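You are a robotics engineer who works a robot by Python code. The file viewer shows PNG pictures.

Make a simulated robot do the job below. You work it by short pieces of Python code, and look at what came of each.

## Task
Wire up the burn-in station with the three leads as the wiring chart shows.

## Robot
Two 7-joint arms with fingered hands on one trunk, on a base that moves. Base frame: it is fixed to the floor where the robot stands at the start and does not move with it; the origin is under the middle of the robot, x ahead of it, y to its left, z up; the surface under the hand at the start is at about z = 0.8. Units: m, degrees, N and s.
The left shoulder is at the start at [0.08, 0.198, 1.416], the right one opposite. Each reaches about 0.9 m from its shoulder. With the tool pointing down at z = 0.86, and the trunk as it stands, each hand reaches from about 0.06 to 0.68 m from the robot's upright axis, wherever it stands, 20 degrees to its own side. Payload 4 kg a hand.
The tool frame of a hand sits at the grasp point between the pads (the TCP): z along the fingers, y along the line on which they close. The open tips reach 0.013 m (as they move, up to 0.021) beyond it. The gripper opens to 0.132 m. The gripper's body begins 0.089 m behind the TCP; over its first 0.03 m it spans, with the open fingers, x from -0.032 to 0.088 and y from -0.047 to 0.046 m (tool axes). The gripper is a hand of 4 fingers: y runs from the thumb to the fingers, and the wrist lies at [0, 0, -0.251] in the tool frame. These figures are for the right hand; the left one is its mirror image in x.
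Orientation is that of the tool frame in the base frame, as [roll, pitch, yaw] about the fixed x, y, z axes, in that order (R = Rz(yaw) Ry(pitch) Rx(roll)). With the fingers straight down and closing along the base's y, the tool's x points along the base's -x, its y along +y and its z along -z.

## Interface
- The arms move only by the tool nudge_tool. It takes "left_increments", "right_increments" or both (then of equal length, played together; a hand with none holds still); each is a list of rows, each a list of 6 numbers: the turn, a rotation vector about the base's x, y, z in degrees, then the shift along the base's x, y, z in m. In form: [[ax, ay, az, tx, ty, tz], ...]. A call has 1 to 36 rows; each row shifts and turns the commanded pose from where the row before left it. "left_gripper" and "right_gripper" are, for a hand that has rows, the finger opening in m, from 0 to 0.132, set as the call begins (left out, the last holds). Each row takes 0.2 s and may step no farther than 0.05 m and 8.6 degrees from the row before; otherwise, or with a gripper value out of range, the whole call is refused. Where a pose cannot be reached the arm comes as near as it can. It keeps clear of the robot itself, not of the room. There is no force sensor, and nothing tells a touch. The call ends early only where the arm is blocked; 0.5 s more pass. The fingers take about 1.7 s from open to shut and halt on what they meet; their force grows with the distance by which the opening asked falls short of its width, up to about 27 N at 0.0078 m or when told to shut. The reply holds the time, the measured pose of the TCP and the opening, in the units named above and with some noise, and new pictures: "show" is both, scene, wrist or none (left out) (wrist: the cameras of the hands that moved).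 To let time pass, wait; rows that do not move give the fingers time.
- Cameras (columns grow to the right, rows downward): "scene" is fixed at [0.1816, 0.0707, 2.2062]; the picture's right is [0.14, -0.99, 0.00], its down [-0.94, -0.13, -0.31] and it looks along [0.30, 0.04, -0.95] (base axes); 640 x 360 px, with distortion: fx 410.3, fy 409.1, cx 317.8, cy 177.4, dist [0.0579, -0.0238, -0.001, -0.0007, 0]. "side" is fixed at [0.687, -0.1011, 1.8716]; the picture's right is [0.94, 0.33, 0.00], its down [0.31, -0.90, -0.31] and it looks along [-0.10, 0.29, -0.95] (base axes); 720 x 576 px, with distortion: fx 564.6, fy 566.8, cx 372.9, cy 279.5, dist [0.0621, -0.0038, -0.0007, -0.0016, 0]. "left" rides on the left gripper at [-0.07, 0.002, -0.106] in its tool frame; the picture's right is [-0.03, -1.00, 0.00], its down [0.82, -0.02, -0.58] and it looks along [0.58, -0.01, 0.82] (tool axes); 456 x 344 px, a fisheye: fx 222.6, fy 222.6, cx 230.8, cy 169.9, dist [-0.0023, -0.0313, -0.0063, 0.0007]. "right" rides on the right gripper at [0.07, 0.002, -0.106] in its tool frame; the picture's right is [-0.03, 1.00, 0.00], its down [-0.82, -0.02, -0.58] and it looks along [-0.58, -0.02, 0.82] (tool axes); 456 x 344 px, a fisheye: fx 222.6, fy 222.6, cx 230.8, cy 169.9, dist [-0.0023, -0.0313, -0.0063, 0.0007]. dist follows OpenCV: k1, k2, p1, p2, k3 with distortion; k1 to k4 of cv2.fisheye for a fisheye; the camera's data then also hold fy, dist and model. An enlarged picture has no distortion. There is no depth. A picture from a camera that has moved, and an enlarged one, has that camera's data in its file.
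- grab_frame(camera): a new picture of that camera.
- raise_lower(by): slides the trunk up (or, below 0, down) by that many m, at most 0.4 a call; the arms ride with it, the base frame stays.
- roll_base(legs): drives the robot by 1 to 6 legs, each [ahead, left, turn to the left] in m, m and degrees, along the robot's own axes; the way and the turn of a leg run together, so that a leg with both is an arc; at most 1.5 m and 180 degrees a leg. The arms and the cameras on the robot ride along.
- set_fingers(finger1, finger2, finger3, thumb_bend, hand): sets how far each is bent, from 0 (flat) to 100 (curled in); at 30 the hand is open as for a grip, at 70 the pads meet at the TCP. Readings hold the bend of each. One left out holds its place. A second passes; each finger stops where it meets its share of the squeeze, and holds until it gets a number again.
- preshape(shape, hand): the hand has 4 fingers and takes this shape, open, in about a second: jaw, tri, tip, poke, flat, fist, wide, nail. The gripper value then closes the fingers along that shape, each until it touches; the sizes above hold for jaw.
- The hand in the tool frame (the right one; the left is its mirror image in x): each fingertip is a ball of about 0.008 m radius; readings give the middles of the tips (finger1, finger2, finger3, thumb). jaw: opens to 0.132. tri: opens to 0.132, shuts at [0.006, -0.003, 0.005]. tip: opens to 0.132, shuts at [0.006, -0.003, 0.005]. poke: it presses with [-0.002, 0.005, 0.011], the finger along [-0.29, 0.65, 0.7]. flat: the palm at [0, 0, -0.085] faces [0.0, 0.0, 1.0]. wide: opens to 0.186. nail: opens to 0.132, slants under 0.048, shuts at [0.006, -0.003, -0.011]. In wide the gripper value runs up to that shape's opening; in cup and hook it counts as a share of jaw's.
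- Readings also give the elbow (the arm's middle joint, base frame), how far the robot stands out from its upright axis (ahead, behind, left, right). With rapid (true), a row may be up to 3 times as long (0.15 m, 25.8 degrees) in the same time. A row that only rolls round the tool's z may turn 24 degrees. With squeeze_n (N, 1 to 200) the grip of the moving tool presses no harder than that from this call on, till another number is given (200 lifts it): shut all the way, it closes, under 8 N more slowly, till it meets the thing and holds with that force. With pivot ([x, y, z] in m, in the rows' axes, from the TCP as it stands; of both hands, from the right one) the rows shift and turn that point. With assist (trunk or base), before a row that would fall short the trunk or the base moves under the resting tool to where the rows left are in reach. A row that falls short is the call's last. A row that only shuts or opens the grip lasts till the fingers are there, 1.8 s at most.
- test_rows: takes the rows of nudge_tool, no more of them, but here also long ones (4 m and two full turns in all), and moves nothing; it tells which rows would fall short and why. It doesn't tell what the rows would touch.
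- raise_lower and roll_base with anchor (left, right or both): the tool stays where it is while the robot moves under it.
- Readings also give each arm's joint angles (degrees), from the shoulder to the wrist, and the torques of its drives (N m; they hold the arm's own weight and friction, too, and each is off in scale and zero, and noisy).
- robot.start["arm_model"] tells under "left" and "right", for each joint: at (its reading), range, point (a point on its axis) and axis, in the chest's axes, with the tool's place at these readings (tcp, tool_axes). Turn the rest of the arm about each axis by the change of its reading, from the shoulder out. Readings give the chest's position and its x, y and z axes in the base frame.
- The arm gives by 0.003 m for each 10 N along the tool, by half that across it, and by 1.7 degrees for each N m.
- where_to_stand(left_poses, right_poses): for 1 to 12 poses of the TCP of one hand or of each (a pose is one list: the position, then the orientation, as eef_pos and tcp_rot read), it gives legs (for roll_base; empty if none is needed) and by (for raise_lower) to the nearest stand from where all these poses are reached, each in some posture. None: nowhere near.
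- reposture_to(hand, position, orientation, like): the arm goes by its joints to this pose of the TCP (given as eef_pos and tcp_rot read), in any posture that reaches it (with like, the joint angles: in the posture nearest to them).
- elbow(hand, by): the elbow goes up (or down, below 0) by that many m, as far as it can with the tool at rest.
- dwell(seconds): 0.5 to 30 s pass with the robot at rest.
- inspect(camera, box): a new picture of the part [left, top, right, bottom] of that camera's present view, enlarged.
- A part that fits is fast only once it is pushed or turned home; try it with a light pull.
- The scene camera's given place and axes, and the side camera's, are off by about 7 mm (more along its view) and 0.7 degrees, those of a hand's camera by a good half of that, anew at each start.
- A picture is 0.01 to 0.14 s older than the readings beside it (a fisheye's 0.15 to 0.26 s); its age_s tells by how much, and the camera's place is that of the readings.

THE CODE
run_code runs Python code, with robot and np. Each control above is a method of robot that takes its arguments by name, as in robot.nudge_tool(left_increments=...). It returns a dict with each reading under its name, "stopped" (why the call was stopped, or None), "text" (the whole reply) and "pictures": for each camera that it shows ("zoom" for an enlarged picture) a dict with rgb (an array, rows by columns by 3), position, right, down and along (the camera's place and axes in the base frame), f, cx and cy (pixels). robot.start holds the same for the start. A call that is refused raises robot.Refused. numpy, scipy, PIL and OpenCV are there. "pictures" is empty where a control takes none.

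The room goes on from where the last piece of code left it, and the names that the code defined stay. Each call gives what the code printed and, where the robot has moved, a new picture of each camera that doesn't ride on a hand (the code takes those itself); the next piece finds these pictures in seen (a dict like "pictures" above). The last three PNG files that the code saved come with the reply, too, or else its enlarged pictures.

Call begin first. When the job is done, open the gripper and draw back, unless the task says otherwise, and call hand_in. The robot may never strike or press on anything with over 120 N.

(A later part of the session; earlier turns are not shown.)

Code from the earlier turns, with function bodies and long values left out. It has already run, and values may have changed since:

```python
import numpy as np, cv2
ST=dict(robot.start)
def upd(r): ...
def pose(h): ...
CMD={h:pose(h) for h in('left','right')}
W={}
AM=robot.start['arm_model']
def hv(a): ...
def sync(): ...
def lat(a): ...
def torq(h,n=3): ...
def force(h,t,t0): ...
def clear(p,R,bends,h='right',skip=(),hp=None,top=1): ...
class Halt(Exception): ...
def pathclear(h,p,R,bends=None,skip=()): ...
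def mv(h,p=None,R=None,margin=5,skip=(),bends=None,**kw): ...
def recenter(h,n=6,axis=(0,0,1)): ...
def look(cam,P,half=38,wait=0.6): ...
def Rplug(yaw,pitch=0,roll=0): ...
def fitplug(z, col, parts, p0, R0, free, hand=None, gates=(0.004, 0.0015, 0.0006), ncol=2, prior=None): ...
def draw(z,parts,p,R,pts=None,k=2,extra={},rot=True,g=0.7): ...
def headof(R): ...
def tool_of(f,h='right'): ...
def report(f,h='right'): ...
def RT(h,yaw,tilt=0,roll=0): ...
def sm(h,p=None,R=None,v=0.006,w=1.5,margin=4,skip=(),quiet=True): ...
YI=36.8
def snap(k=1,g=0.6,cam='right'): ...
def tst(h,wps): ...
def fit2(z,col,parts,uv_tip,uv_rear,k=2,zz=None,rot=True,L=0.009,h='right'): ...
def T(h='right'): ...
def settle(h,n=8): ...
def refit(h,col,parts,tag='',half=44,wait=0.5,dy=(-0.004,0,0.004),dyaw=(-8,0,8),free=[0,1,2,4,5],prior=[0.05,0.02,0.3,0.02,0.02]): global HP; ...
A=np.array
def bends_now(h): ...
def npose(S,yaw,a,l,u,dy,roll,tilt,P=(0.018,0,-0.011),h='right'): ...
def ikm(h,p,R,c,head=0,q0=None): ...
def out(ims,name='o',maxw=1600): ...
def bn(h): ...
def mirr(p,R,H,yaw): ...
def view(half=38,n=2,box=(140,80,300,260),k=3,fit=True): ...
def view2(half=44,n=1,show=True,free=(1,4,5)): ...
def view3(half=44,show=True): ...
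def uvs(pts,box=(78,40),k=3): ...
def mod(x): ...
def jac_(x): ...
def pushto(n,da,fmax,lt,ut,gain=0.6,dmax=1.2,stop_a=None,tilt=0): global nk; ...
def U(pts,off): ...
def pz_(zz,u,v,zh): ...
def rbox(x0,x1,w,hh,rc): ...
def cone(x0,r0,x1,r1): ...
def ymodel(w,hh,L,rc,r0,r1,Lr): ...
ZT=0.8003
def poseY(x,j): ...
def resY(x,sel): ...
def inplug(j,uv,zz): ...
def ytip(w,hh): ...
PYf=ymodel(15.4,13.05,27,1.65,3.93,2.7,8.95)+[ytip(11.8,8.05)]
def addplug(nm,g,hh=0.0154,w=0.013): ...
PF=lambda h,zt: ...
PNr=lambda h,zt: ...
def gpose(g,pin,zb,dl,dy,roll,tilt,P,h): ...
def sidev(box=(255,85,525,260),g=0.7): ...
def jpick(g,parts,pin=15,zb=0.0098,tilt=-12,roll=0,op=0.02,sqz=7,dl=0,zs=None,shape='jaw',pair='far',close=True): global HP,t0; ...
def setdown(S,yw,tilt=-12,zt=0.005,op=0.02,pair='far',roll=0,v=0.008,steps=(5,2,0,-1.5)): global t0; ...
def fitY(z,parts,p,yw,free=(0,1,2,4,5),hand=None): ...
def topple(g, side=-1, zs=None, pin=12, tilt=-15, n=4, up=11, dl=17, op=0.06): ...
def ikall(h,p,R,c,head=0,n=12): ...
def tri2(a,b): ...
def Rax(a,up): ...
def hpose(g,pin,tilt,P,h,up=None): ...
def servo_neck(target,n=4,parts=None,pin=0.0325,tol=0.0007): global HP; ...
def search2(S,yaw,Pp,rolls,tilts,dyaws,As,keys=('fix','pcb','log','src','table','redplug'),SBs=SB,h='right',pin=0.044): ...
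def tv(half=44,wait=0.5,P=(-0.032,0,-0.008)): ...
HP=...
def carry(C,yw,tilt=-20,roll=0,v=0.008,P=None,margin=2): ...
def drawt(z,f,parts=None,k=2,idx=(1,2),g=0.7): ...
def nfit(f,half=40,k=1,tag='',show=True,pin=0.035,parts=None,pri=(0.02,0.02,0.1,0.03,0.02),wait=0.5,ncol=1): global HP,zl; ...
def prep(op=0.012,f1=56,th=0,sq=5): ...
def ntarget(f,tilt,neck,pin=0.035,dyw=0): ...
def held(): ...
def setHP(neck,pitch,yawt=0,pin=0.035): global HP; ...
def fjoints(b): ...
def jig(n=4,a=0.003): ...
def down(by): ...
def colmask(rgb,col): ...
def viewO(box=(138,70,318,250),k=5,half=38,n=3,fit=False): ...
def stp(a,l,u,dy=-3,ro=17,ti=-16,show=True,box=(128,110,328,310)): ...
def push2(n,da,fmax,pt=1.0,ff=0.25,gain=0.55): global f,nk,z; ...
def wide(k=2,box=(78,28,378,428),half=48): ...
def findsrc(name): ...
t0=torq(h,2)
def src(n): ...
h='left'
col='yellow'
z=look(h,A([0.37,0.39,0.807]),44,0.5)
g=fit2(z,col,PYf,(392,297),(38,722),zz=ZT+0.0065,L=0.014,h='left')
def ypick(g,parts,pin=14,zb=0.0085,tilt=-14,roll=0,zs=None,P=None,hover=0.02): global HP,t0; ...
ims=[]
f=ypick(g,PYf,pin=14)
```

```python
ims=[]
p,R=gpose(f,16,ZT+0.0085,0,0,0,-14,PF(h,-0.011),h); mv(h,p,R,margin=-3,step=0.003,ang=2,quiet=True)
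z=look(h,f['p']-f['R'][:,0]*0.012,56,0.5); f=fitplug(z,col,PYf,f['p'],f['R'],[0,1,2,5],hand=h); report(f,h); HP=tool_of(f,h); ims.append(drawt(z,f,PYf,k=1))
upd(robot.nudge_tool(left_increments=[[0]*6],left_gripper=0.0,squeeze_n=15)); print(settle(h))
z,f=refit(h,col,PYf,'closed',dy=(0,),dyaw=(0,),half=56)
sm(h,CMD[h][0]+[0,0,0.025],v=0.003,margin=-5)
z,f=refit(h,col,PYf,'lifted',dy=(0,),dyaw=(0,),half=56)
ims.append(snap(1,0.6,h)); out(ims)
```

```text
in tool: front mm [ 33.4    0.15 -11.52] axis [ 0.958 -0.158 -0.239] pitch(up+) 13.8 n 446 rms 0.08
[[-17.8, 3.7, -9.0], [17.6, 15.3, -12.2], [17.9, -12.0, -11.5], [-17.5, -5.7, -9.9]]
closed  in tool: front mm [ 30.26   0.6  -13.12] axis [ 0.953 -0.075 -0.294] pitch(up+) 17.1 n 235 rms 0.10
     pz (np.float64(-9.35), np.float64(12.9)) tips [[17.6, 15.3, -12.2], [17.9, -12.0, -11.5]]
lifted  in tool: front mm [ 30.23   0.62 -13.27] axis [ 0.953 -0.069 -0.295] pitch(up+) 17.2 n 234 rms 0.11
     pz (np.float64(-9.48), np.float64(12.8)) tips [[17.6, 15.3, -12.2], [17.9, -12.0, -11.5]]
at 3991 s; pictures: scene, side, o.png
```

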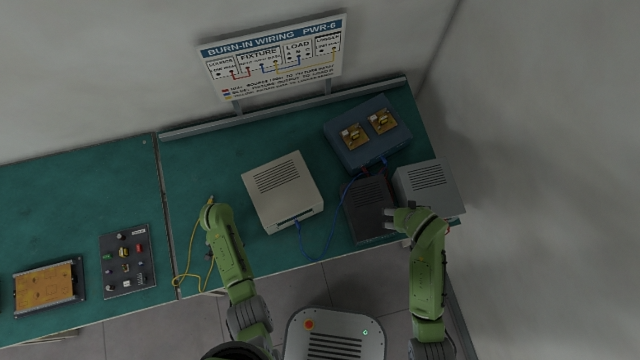

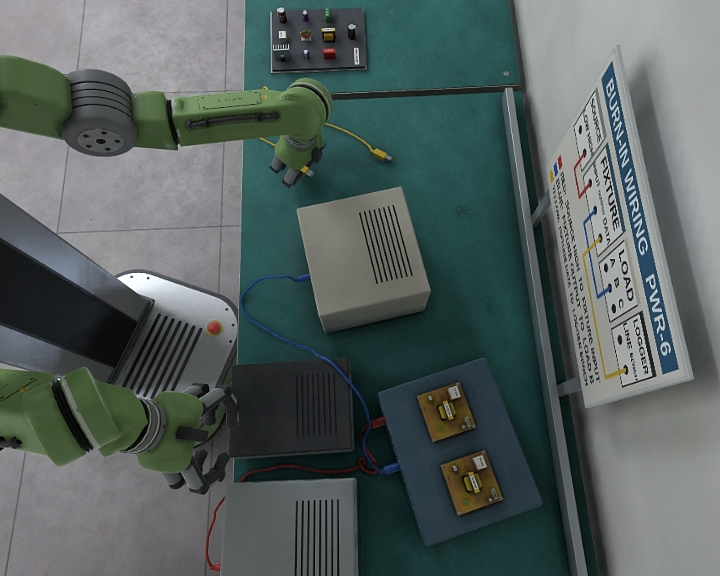

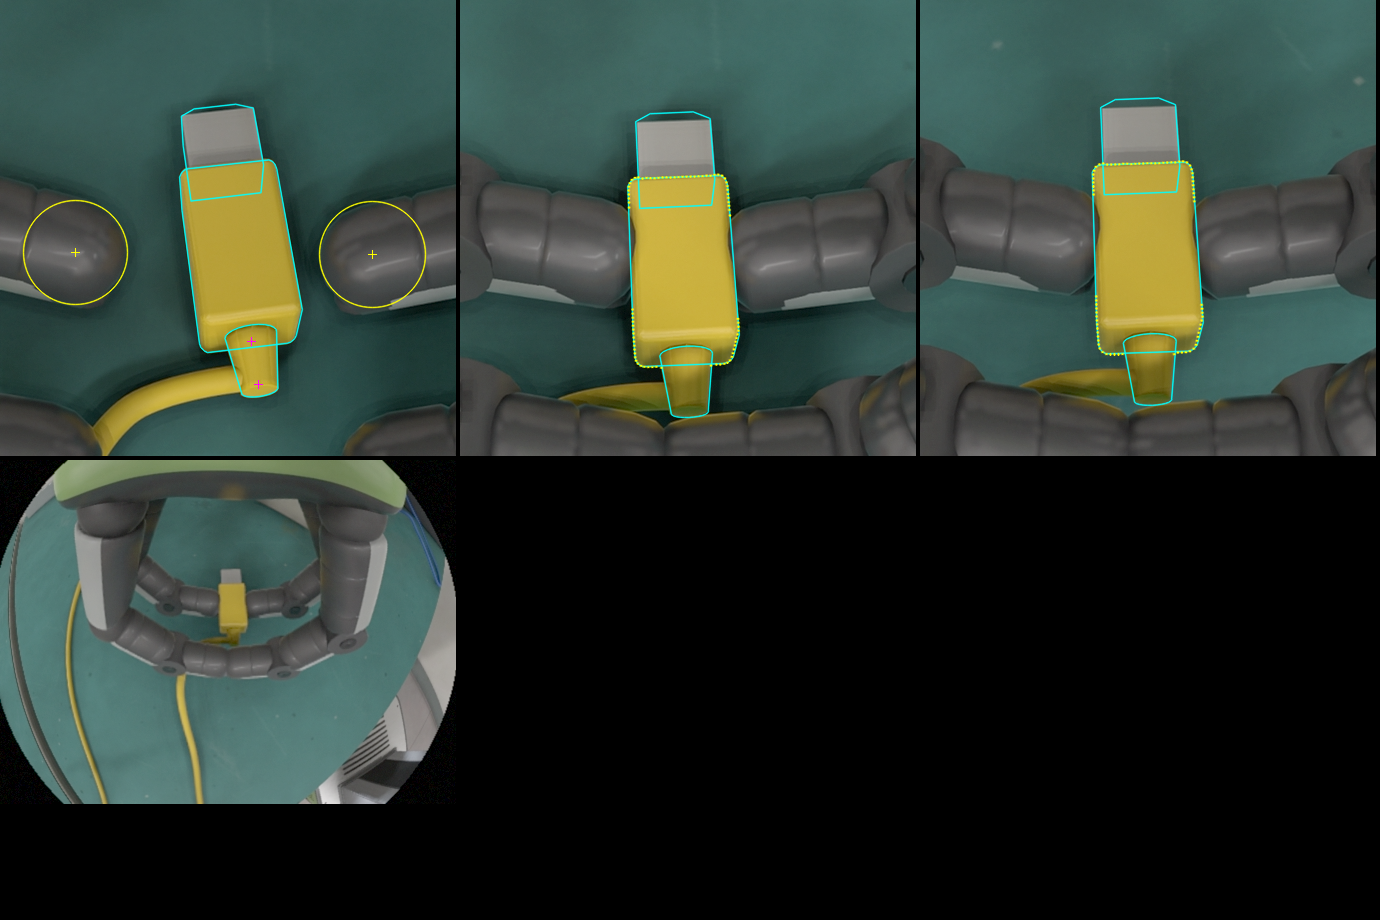

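```python
ims=[]
upd(robot.set_fingers(thumb_bend=0,hand=h)); print(settle(h))
z,f=refit(h,col,PYf,'thumb 0',dy=(0,),dyaw=(0,),half=56)
ims.append(snap(1,0.6,h)); out(ims); print(ST['left_bend'])
```

```text
[[-18.6, -14.9, -22.2], [18.3, 15.0, -12.1], [17.9, -12.0, -11.5], [-17.9, -83.0, -2.2]]
thumb 0  in tool: front mm [30.91  0.97 -9.16] axis [ 0.987 -0.034  0.154] pitch(up+) -8.9 n 182 rms 0.14
     pz (np.float64(-11.17), np.float64(13.1)) tips [[18.3, 15.0, -12.1], [17.9, -12.0, -11.5]]
[87.0, 72.0, 73.0, 8.0]
at 3994 s; pictures: scene, side, o.png
```

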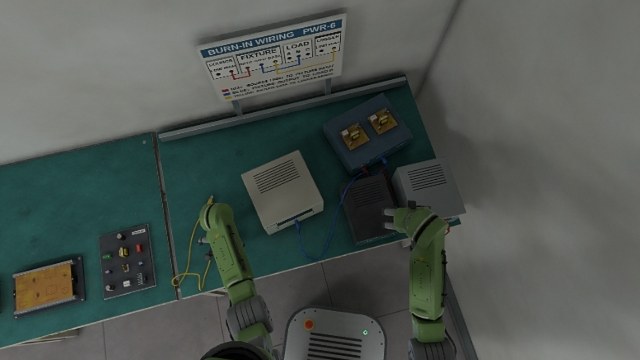

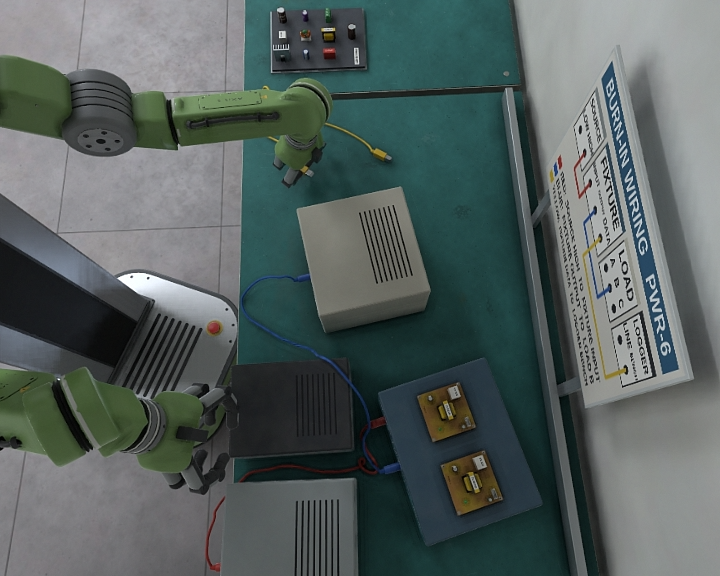

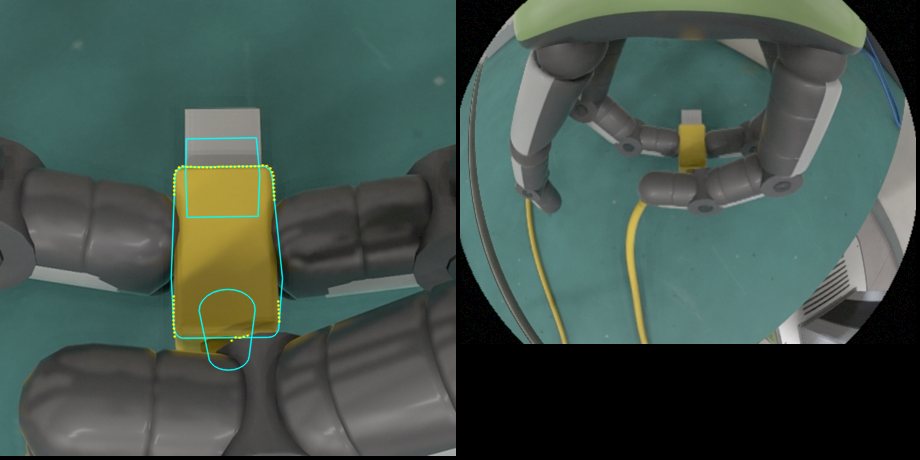

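```python
ims=[]
upd(robot.set_fingers(thumb_bend=0,finger1=100,hand=h)); print(settle(h))
z=tv(56,0.3,(0.025,0,-0.012)); ims.append(draw(z,None,None,None,k=1))
ims.append(snap(1,0.6,h)); print(ST['left_bend'])
out(ims)
```

```text
[[-18.2, -23.5, -35.9], [18.3, 15.0, -12.1], [17.9, -12.0, -11.5], [-18.5, -98.9, -11.0]]
Traceback (most recent call last):
  File "code498", line 3, in <module>
    z=tv(56,0.3,(0.025,0,-0.012)); ims.append(draw(z,None,None,None,k=1))
  File "code372", line 4, in tv
    def tv(half=44,wait=0.5,P=(-0.032,0,-0.008)): return look(h,CMD[h][0]+CMD[h][1]@A(P),half,wait)
                                                         ~~~~^^^^^^^^^^^^^^^^^^^^^^^^^^^^^^^^^^^^^^
  File "code32", line 14, in look
    if wait: upd(robot.dwell(seconds=wait))
                 ~~~~~~~~~~~^^^^^^^^^^^^^^
Refused: 0.3 is not a number from 0.5 to 30
at 3997 s; pictures: scene, side
```

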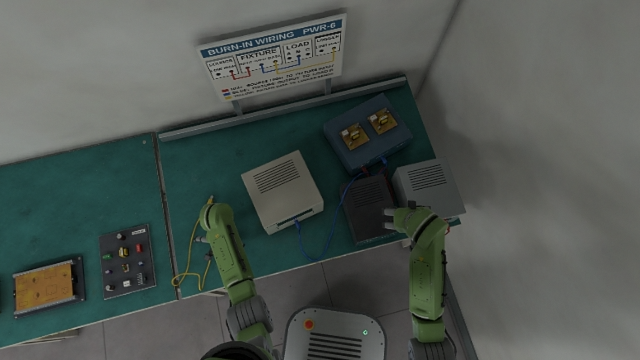

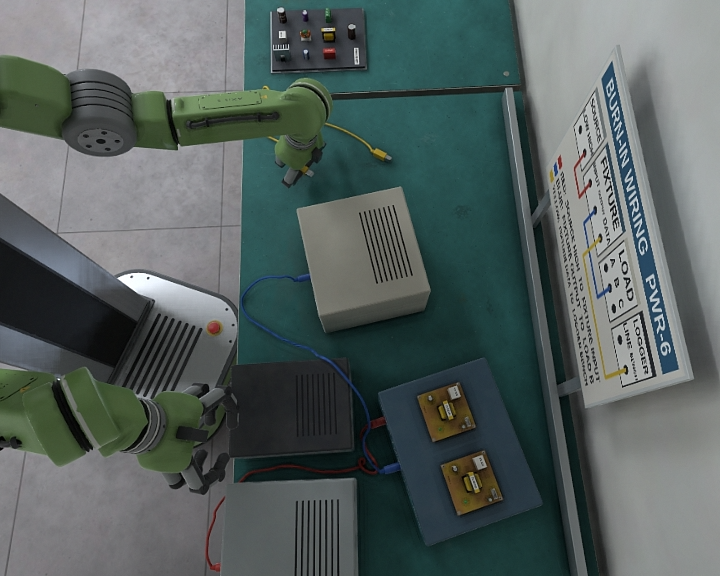

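```python
ims=[]
z=tv(56,0.5,(0.025,0,-0.012)); ims.append(draw(z,None,None,None,k=1))
ims.append(snap(1,0.6,h)); print(ST['left_bend'],T(h))
out(ims)
```

```text
[96.0, 72.0, 73.0, 0.0] [[-18.2, -23.5, -35.9], [18.3, 15.0, -12.1], [17.9, -12.0, -11.5], [-18.5, -98.9, -11.0]]
at 3997 s; pictures: scene, side, o.png
```

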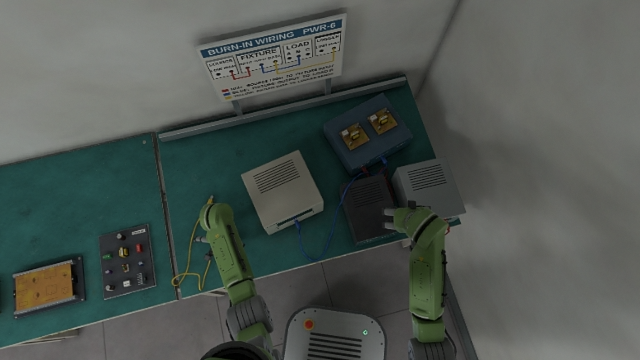

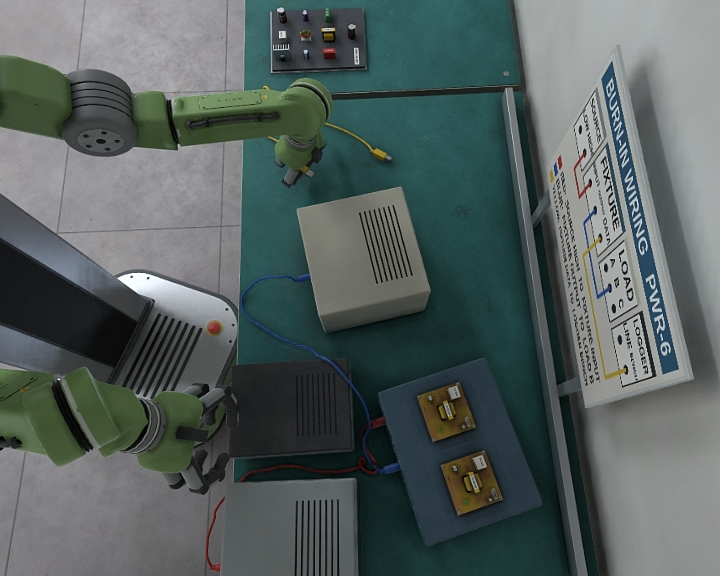

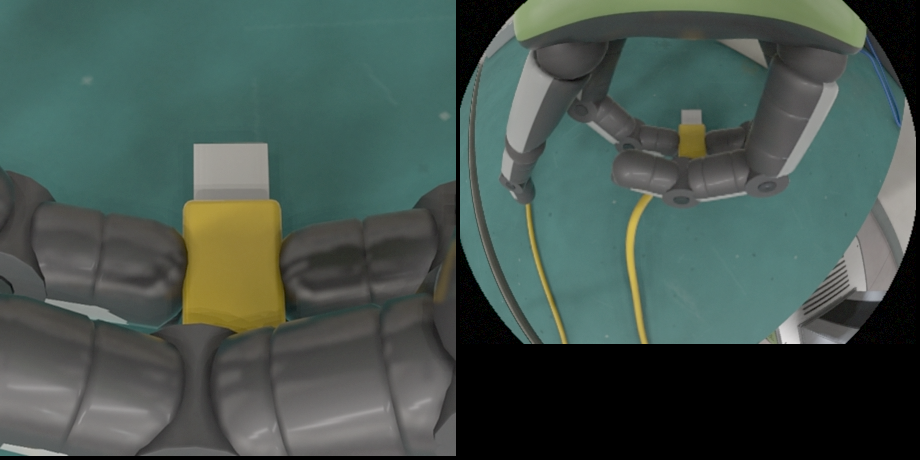

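```python
print(ST['chest position'],{k:v for k,v in ST.items() if 'trunk' in k or 'robot' in k or 'stands' in k})
print(ST['right_joint angles'],ST['left_joint angles'],AM['right']['range'])
D=W['DATA']; PFR=PF('right',-0.011)
pD,RD=npose(D,YI,-22,0,0,0,0,-9,PFR,'right'); pDh,_=npose(D,YI,-45,0,100,0,0,-9,PFR,'right')
Lc=A([0.5426,0.2502,0.9385]); LY=32.3
S1=Lc+hv(LY)*0.0+lat(LY)*0.07; print(S1)
pP,RP=npose(S1,25,0,0,0,0,0,-9,PFR,'right')
c0=A(ST['chest position']); print('chest',c0)
for bx in (0.10,0.15,0.20):
  for cz in (1.43,1.35,1.28):
    c=A([c0[0]+0.029+bx,c0[1],cz])
    print(bx,cz,'DATA',ikm('right',pD,RD,c),'hi',ikm('right',pDh,RD,c)[::2],'pick',ikm('right',pP,RP,c))
```

```text
[-0.0285, -0.0033, 1.4189] {'trunk travel left (down, up)': [-0.83, 0.01], 'robot x, y, heading': [-0.029, -0.0036, -0.5], 'stands out': [0.533, 0.275, 0.535, 0.276]}
[-10.3, -28.6, 69.2, 79.0, 137.3, 123.4, 47.1] [31.3, -10.9, 48.3, 46.1, 26.9, -113.5, -100.8] [[-107.0, 107.0], [-66.0, 124.0], [-26.0, 95.0], [2.0, 147.0], [-164.0, 164.0], [-164.0, 164.0], [-172.0, 172.0]]
[0.58   0.191  0.9385]
chest [-0.0285 -0.0033  1.4189]
0.1 1.43 DATA (12, [-6, 59, -12, 19, 151, 83, 37], 32.8) hi (27, 0.0) pick (18, [-44, 49, 2, 33, 146, 114, 71], 0.0)
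0.1 1.35 DATA (13, [-6, 66, -12, 19, 146, 96, 31], 3.7) hi (29, 0.0) pick (29, [-44, 41, 20, 37, 133, 135, 59], 0.0)
0.1 1.28 DATA (31, [-6, 50, 7, 35, 132, 124, 15], 0.0) hi (19, 0.0) pick (19, [-44, 38, 39, 25, 126, 144, 53], 0.0)
0.15 1.43 DATA (15, [-6, 52, -7, 22, 149, 90, 34], 0.0) hi (34, 0.0) pick (25, [-47, 35, 9, 49, 139, 127, 68], 0.0)
0.15 1.35 DATA (30, [-6, 34, 11, 45, 134, 121, 17], 0.0) hi (25, 0.0) pick (26, [-47, 25, 42, 32, 131, 137, 61], 0.0)
0.15 1.28 DATA (30, [-6, 26, 36, 36, 126, 133, 9], 0.0) hi (15, 0.0) pick (17, [-47, 25, 57, 22, 125, 147, 54], 0.0)
0.2 1.43 DATA (23, [-7, 26, 9, 48, 140, 110, 25], 0.0) hi (35, 0.0) pick (28, [-51, 23, 19, 55, 135, 133, 68], 0.0)
0.2 1.35 DATA (34, [-7, 15, 31, 49, 130, 128, 13], 0.0) hi (22, 0.0) pick (25, [-51, 13, 56, 31, 131, 139, 65], 0.0)
0.2 1.28 DATA (28, [-7, 7, 57, 34, 125, 135, 8], 0.0) hi (11, 0.0) pick (15, [-51, 13, 70, 21, 123, 149, 57], 0.0)
at 3997 s; pictures: none, as the robot has not moved
```

```python
ims=[]
HP=(A([0.03023,0.00062,-0.01327]),RT('left',0).T@Rplug(4,17.2)); print(np.round(HP[1][:,0],3))
sm(h,CMD[h][0]+[0,0,0.02],v=0.004,margin=-5)
upd(robot.set_fingers(finger1=78,hand=h)); print(settle(h))
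for i in range(2): upd(robot.set_fingers(thumb_bend=55,hand=h)); print(settle(h),ST['left_bend'])
z,f=refit(h,col,PYf,'spares in',dy=(0,),dyaw=(0,),half=56)
ims.append(snap(1,0.6,h)); out(ims)
```

```text
[ 0.953 -0.067 -0.296]
[[-17.5, -12.6, -21.5], [18.3, 15.0, -12.1], [17.9, -12.0, -11.5], [-18.5, -98.9, -11.0]]
[[-18.3, -8.6, -11.6], [18.3, 15.0, -12.1], [17.9, -12.0, -11.5], [-17.6, -64.8, 8.5]] [81.0, 72.0, 73.0, 28.0]
[[-17.9, -5.9, -4.5], [18.3, 15.0, -12.1], [17.9, -12.0, -11.5], [-17.6, -62.3, 10.0]] [78.0, 72.0, 73.0, 28.0]
spares in  in tool: front mm [ 29.92   0.79 -12.97] axis [ 0.95  -0.043 -0.31 ] pitch(up+) 18.1 n 232 rms 0.12
     pz (np.float64(-9.08), np.float64(12.5)) tips [[18.3, 15.0, -12.1], [17.9, -12.0, -11.5]]
at 4007 s; pictures: scene, side, o.png
```

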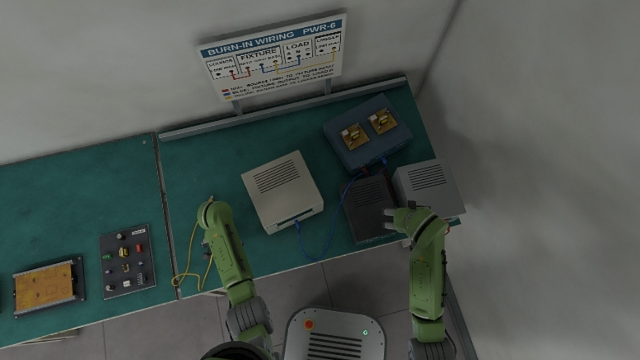

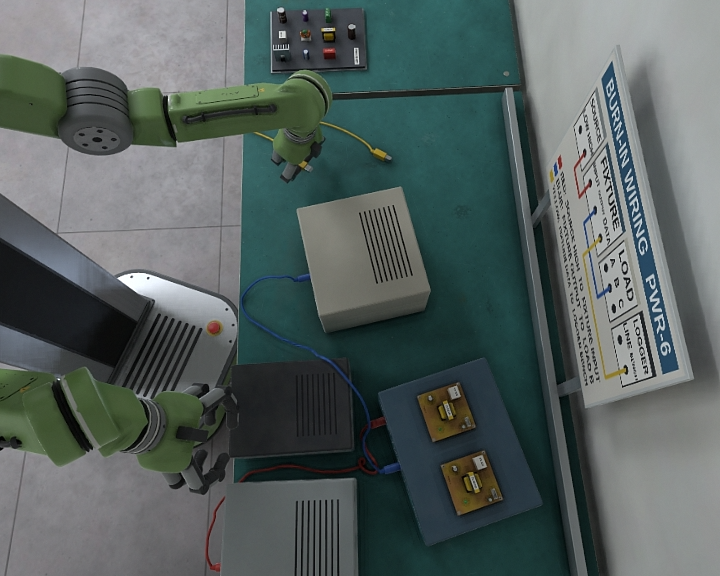

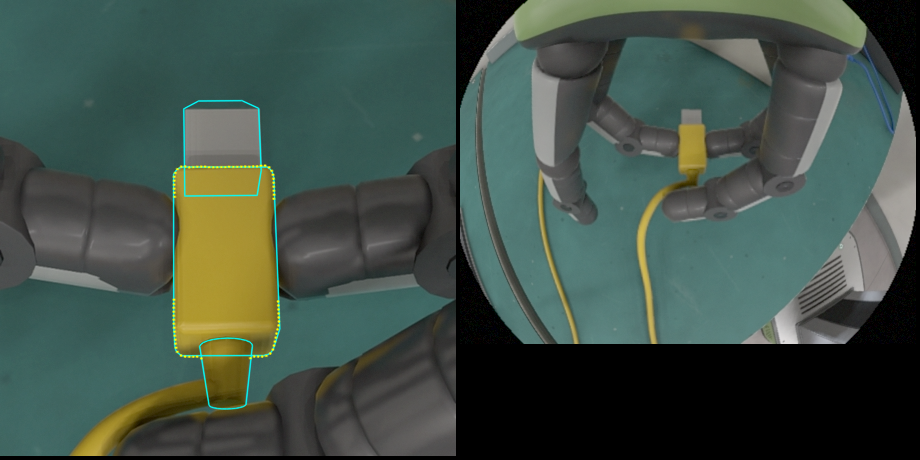

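```python
ims=[]
for i in range(3):
    upd(robot.set_fingers(thumb_bend=60,hand=h)); print(settle(h),ST['left_bend'])
    if ST['left_bend'][3]>55: break
z,f=refit(h,col,PYf,'spares in',dy=(0,),dyaw=(0,),half=56)
ims.append(snap(1,0.6,h)); out(ims)
```

```text
[[-17.9, -5.9, -4.5], [18.3, 15.0, -12.1], [17.9, -12.0, -11.5], [-18.4, -48.6, 11.6]] [78.0, 72.0, 73.0, 31.0]
[[-17.9, -5.9, -4.5], [18.3, 15.0, -12.1], [17.9, -12.0, -11.5], [-17.9, -42.6, 11.2]] [78.0, 72.0, 73.0, 32.0]
[[-17.9, -5.9, -4.5], [18.3, 15.0, -12.1], [17.9, -12.0, -11.5], [-18.8, -40.3, 9.8]] [78.0, 72.0, 73.0, 32.0]
spares in  in tool: front mm [ 30.01   0.79 -12.87] axis [ 0.95  -0.043 -0.308] pitch(up+) 18.0 n 232 rms 0.11
     pz (np.float64(-8.97), np.float64(12.6)) tips [[18.3, 15.0, -12.1], [17.9, -12.0, -11.5]]
at 4015 s; pictures: scene, side, o.png
```

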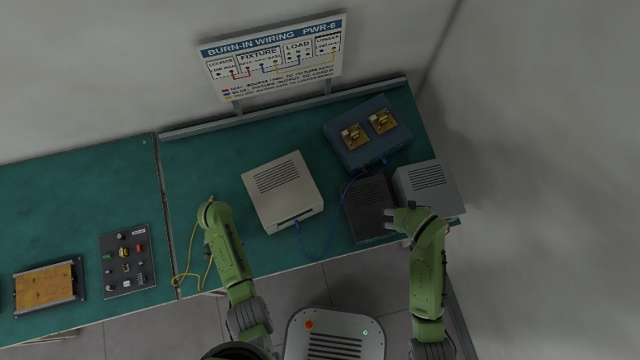

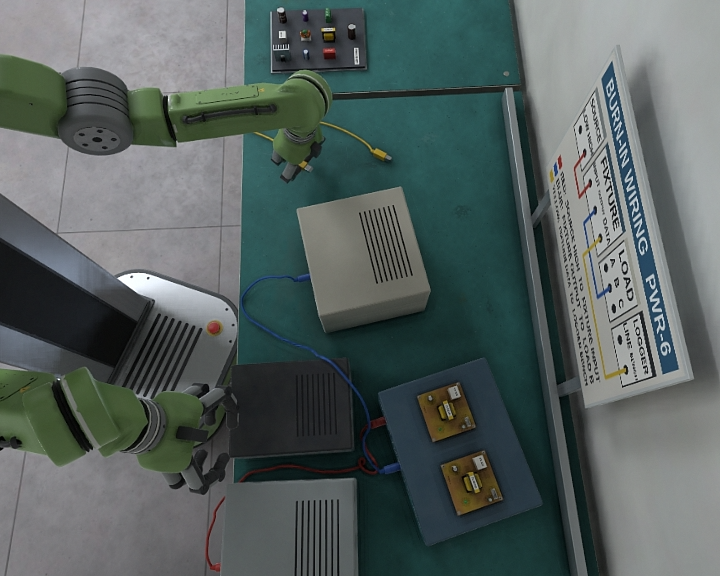

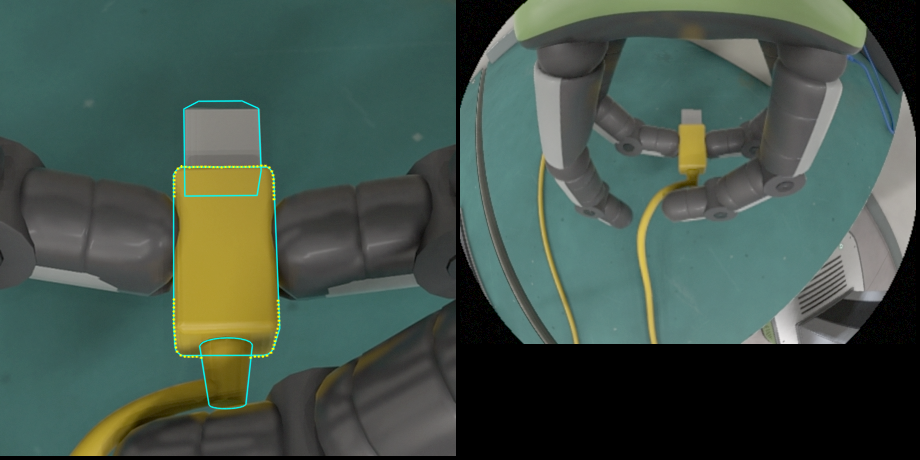

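```python
ims=[]
for i in range(3):
    upd(robot.set_fingers(thumb_bend=0,hand=h)); settle(h)
    if ST['left_bend'][3]<2: break
print(T(h))
PFL=PF(h,-0.011)
carry([0.42,0.43,0.92],-15,tilt=-16,P=PFL,v=0.008)
ims.append(snap(1,0.6,h))
carry([0.50,0.42,0.985],0,tilt=-16,P=PFL,v=0.008)
ims.append(snap(1,0.6,h))
z,f=refit(h,col,PYf,'carried',dy=(0,),dyaw=(0,),half=56); print(ST['left_joint angles'])
out(ims)
```

```text
[[-17.9, -5.9, -4.5], [18.3, 15.0, -12.1], [17.9, -12.0, -11.5], [-17.6, -100.1, -11.9]]
carried  in tool: front mm [ 30.     0.81 -12.82] axis [ 0.951 -0.041 -0.305] pitch(up+) 17.8 n 233 rms 0.11
     pz (np.float64(-8.98), np.float64(12.6)) tips [[18.3, 15.0, -12.1], [17.9, -12.0, -11.5]]
[25.1, 24.3, 50.0, 16.4, 42.2, -132.7, -66.7]
at 4028 s; pictures: scene, side, o.png
```

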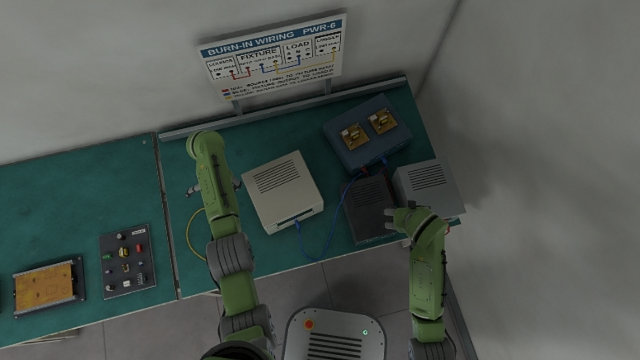

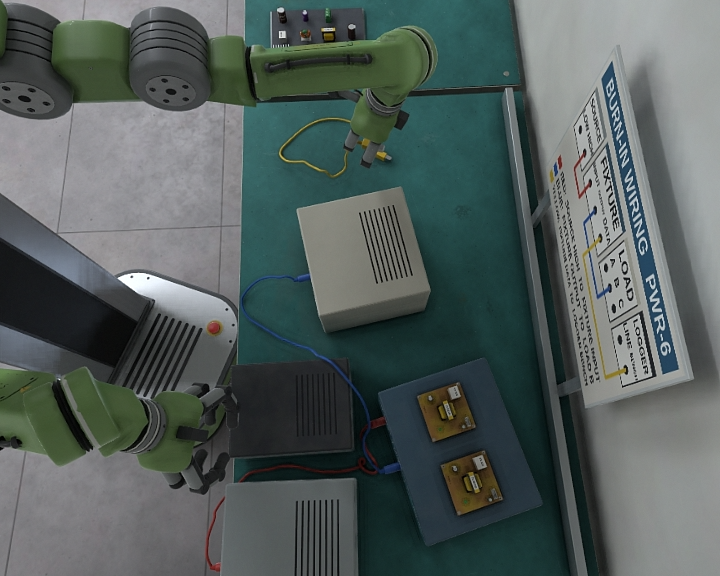

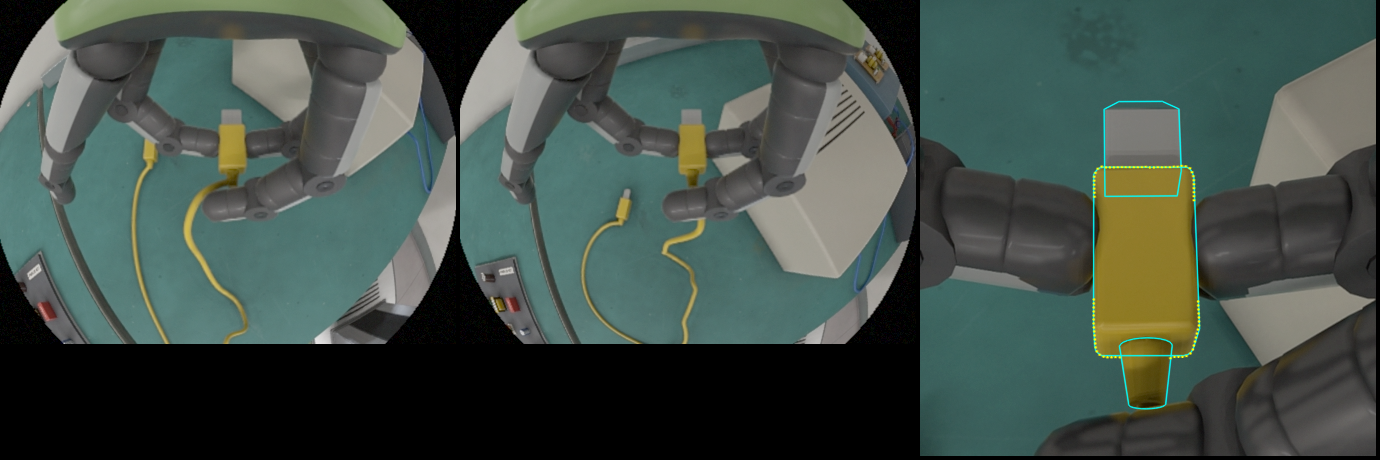

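```python
ims=[]
pR,RR=pose('right'); print(clear(pR+[0.18,0,0],RR,bends_now('right'),'right',(),None,3))
pl=pose('left')[0]
r=upd(robot.roll_base(legs=[[0.10,0,0]],anchor='left')); print(r['stopped'],ST['robot x, y, heading'],pose('left')[0]-pl,ST['left_joint angles'])
if not r['stopped']:
    r=upd(robot.roll_base(legs=[[0.078,0,0]],anchor='left')); print(r['stopped'],ST['robot x, y, heading'],pose('left')[0]-pl,ST['left_joint angles'])
print([l for l in r['text'].split('\n') if not l.startswith(('left_','right_'))])
sync(); print(CMD['left'][0],CMD['right'][0])
z,f=refit(h,col,PYf,'after base',dy=(0,),dyaw=(0,),half=56); ims.append(snap(1,0.6,h)); out(ims)
```

```text
[(113.8, 'src', 'f4.2'), (138.2, 'log', 'f1.2'), (170.1, 'pcb', 'f2.2')]
None [0.0698, -0.0031, -0.4] [ 0.0004 -0.0006 -0.0001] [30.4, -7.0, 76.1, 27.3, 47.4, -142.1, -66.3]
None [0.1481, -0.008, -0.6] [ 0.002   0.     -0.0002] [36.2, -27.8, 87.3, 38.8, 47.4, -144.1, -71.1]
['clock: 4033.0', 'trunk travel left (down, up): [-0.826, 0.014]', 'robot x, y, heading: [0.1481, -0.008, -0.6]', 'stands out: [0.533, 0.275, 0.538, 0.276]', 'chest position: [0.1522, -0.0054, 1.4155]', 'chest axes: [[0.9999, -0.0099, -0.0021], [0.0099, 1.0, -0.0006], [0.0021, 0.0006, 1.0]]']
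[0.4834 0.419  0.9782] [ 0.6507 -0.1316  1.0501]
after base  in tool: front mm [ 30.02   0.81 -12.8 ] axis [ 0.95 -0.04 -0.31] pitch(up+) 18.1 n 234 rms 0.12
     pz (np.float64(-8.87), np.float64(12.7)) tips [[18.3, 15.0, -12.1], [17.9, -12.0, -11.5]]
at 4034 s; pictures: scene, side, o.png
```

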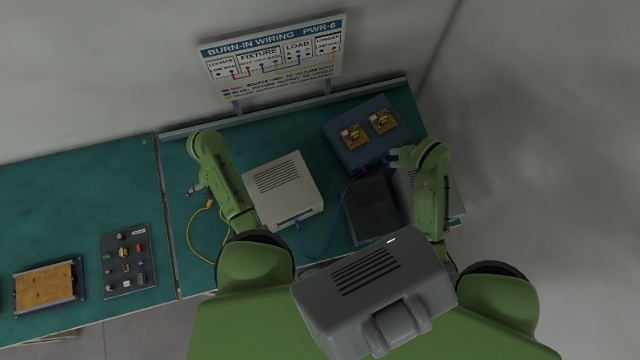

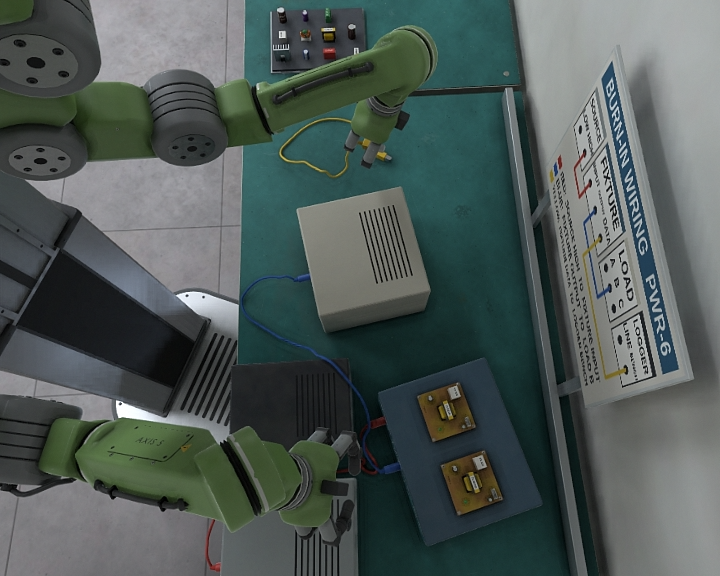

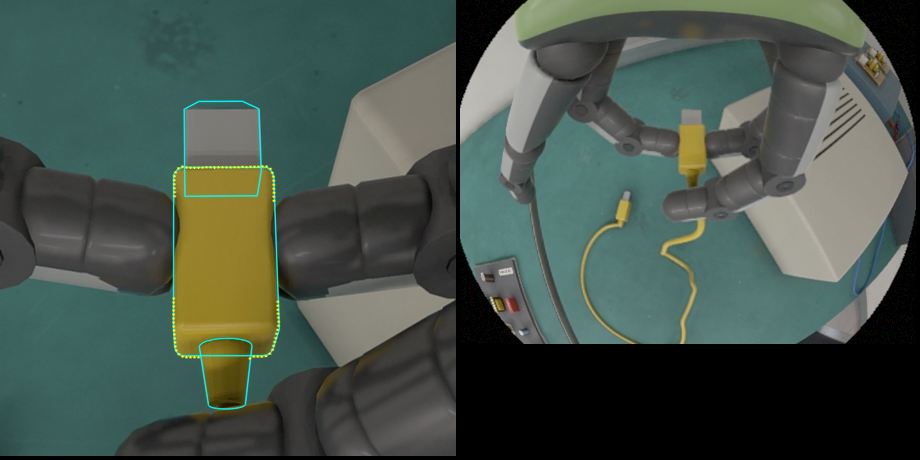

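```python
ims=[]
carry([0.56,0.41,0.975],5,tilt=-18,P=PFL,v=0.008)
carry([0.60,0.30,0.965],10,tilt=-18,P=PFL,v=0.008); ims.append(snap(1,0.6,h)); print(ST['left_joint angles'])
carry([0.595,0.21,0.96],15,tilt=-18,P=PFL,v=0.008); ims.append(snap(1,0.6,h)); print(ST['left_joint angles'])
z,f=refit(h,col,PYf,'over load',dy=(0,),dyaw=(0,),half=56); out(ims)
```

```text
[16.3, -13.1, 84.9, 18.6, 50.9, -138.3, -43.0]
[5.1, -19.8, 90.1, 20.5, 56.5, -139.1, -25.6]
over load  in tool: front mm [ 29.75   0.72 -12.7 ] axis [ 0.965 -0.047 -0.258] pitch(up+) 15.0 n 230 rms 0.16
     pz (np.float64(-9.56), np.float64(12.2)) tips [[18.3, 15.0, -12.1], [17.9, -12.0, -11.5]]
at 4046 s; pictures: scene, side, o.png
```

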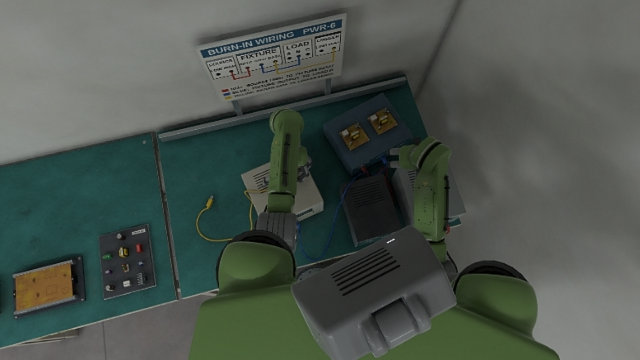

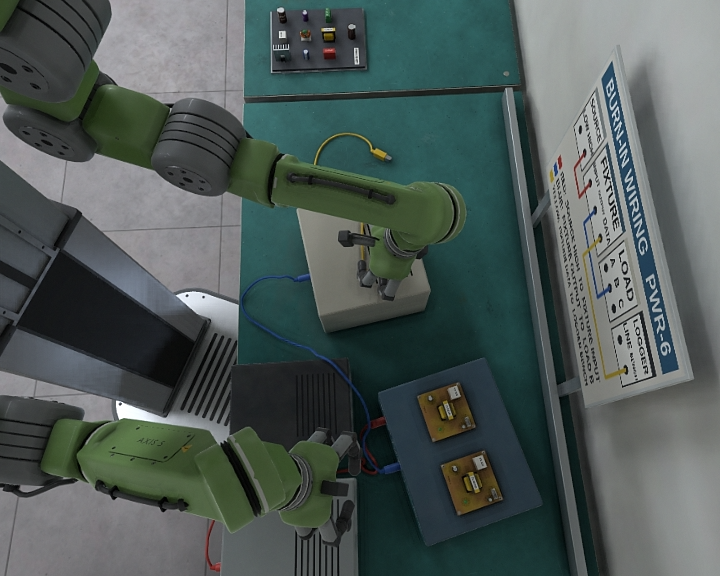

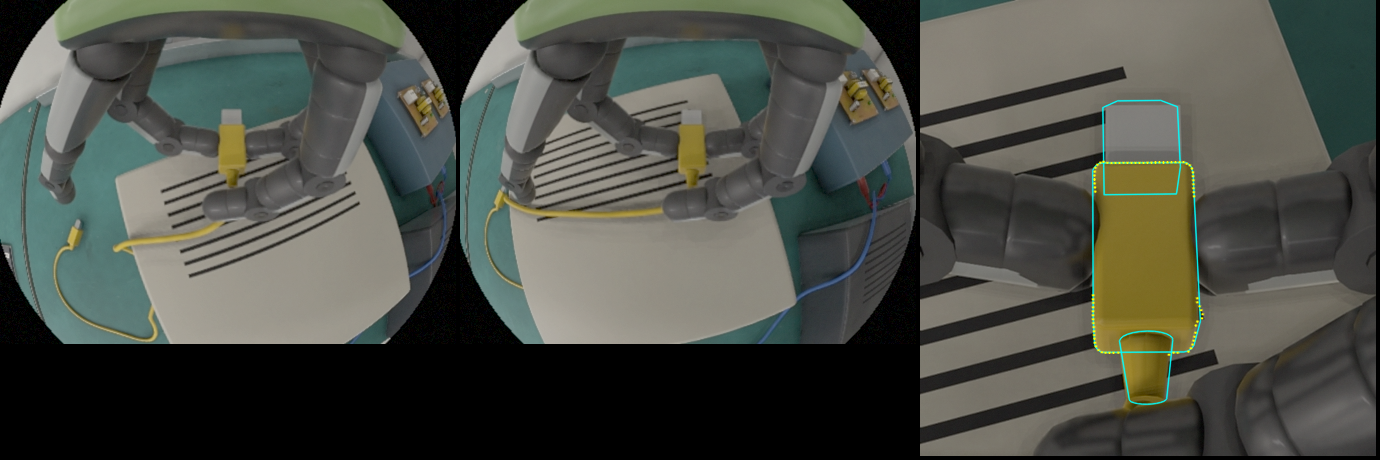

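```python
ims=[]
carry([0.60,0.175,0.955],18,tilt=-18,P=PFL,v=0.006)
S=A([0.585,0.195,0.930+0.0088])
setdown(S,20,tilt=-18,zt=-0.011,op=None,steps=(6,3,1,0,-1,-2))
z,f=refit(h,col,PYf,'down',dy=(0,),dyaw=(0,),half=56); print(np.round(f['p'],4),np.round(headof(f['R']),1)); ims.append(snap(1,0.6,h)); out(ims)
```

```text
recenter [ 0.  -1.   0.7] [-0.11  0.17 -0.13] sd [1.  0.1 0.1]
6 [ 0.2 -0.3 -0.1]
3 [-0.7 -0.2  0.4]
1 [ 1.3 -0.1 -1.1]
0 [ 0.2 -0.1 -0.1]
-1 [-1.  -0.2 -0.4]
-2 [-1.  -0.4 -2. ]
down  in tool: front mm [ 29.83   0.8  -13.21] axis [ 0.953 -0.034 -0.302] pitch(up+) 17.6 n 237 rms 0.11
     pz (np.float64(-9.46), np.float64(12.4)) tips [[18.3, 15.0, -12.1], [17.9, -12.0, -11.5]]
[0.5965 0.1983 0.9352] [21.9 -0.4]
at 4061 s; pictures: scene, side, o.png
```

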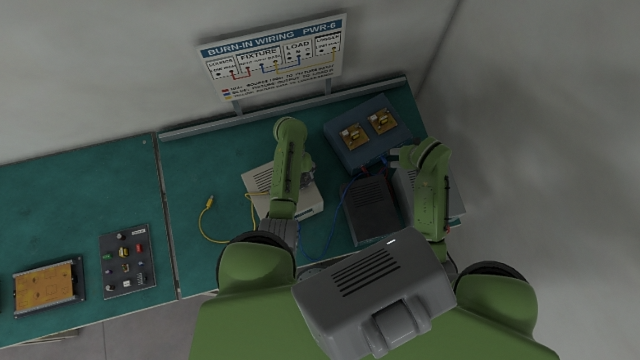

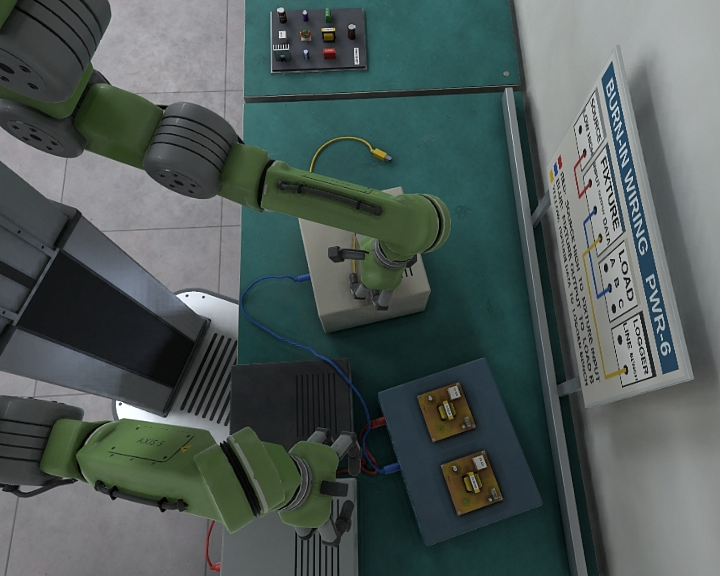

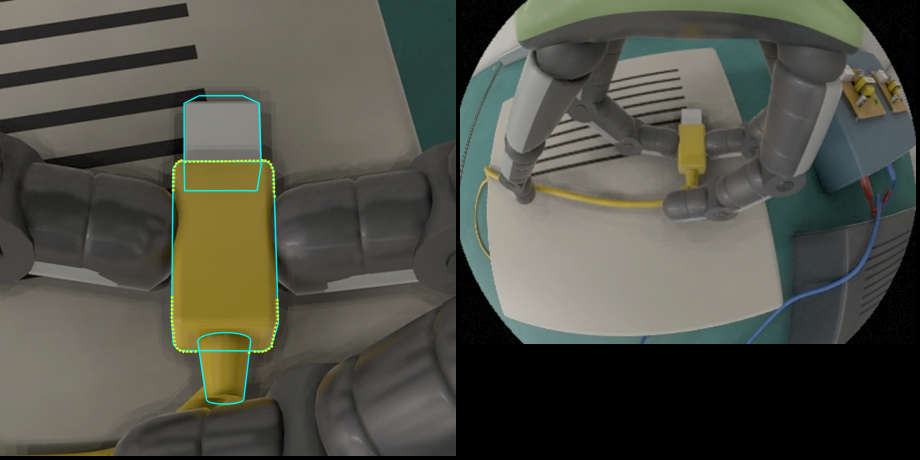

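```python
ims=[]
rows=[[0,0,0,0,0,0.0005],[0,0,0,0,0,0.0005],[0,0,0,0,0,0.002]]+[[0,0,0,0,0,0.006]]*5
r=upd(robot.nudge_tool(left_increments=rows,left_gripper=0.035)); CMD[h]=(CMD[h][0]+[0,0,0.033],CMD[h][1]); print(r['stopped'],settle(h))
z=look(h,f['p']-f['R'][:,0]*0.012,44,0.5)
try:
    gR=fitY(z,PYf,f['p'],headof(f['R'])[0]); ims.append(draw(z,PYf,gR['p'],gR['R'],gR['pts'],k=1))
except Exception as e: print(e); ims.append(draw(z,None,None,None,k=1))
ims.append(snap(1,0.6,h)); out(ims)
```

```text
None [[-18.1, 10.2, -15.7], [18.3, 15.0, -12.1], [17.9, -12.0, -11.5], [-18.0, -49.7, 9.5]]
[0.5892 0.1953 0.9753] [19.1 39. ] 154 0.22
at 4068 s; pictures: scene, side, o.png
```

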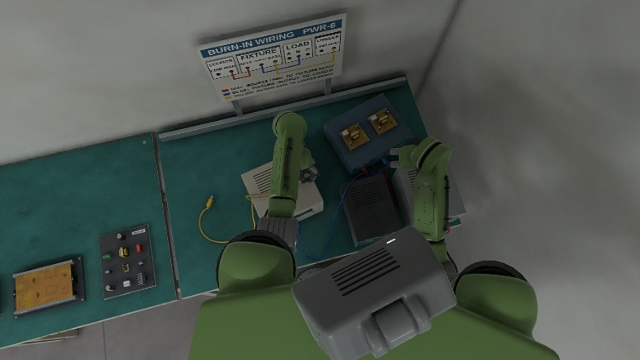

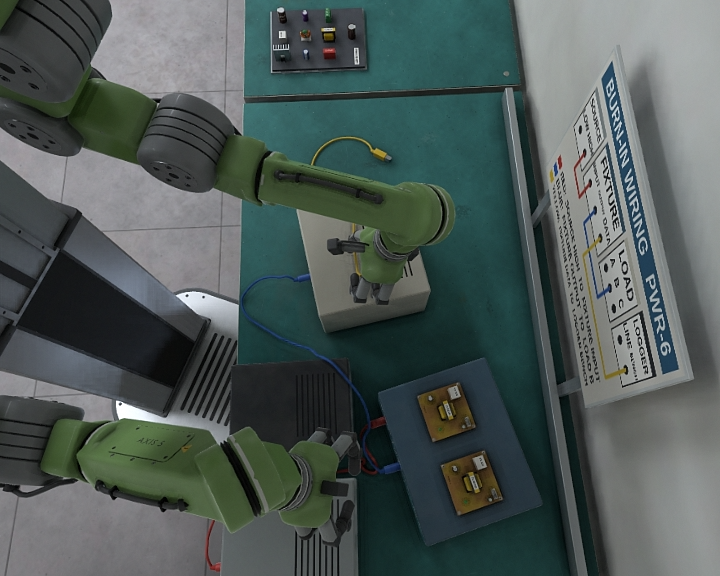

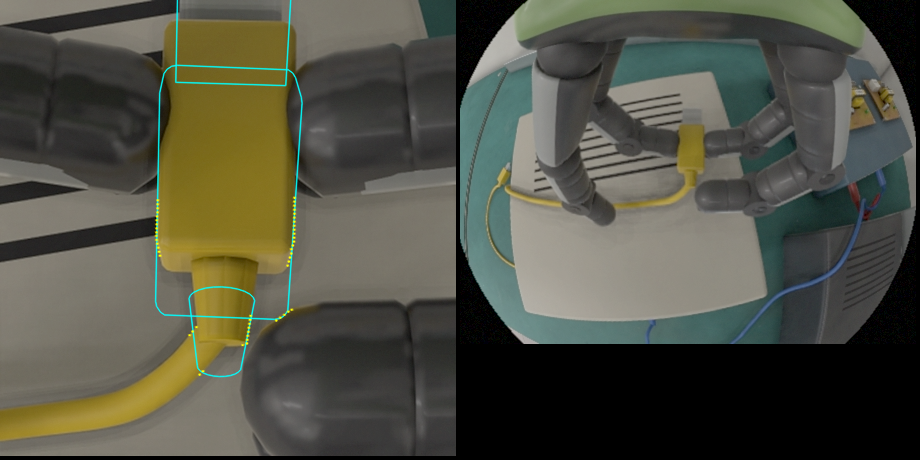

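```python
ims=[]
print(ST['left_grip_width'],ST['left_bend'])
for i in range(3):
    upd(robot.set_fingers(thumb_bend=0,hand=h)); settle(h)
    if ST['left_bend'][3]<2: break
print(T(h),ST['left_grip_width'],ST['left_bend'])
HP=(A([0.030,0.0008,-0.0129]),RT('left',0).T@Rplug(2.4,18))
z,f=refit(h,col,PYf,'held',dy=(0,),dyaw=(0,),half=56); ims.append(snap(1,0.6,h)); out(ims)
```

```text
0.0706 [75.0, 72.0, 73.0, 32.0]
[[-18.1, 10.2, -15.7], [18.3, 15.0, -12.1], [17.9, -12.0, -11.5], [-17.6, -98.9, -10.4]] 0.0944 [75.0, 72.0, 73.0, 12.0]
held  in tool: front mm [ 30.81   0.96 -12.17] axis [ 0.945 -0.002 -0.328] pitch(up+) 19.1 n 229 rms 0.18
     pz (np.float64(-7.72), np.float64(13.6)) tips [[18.3, 15.0, -12.1], [17.9, -12.0, -11.5]]
at 4077 s; pictures: scene, side, o.png
```

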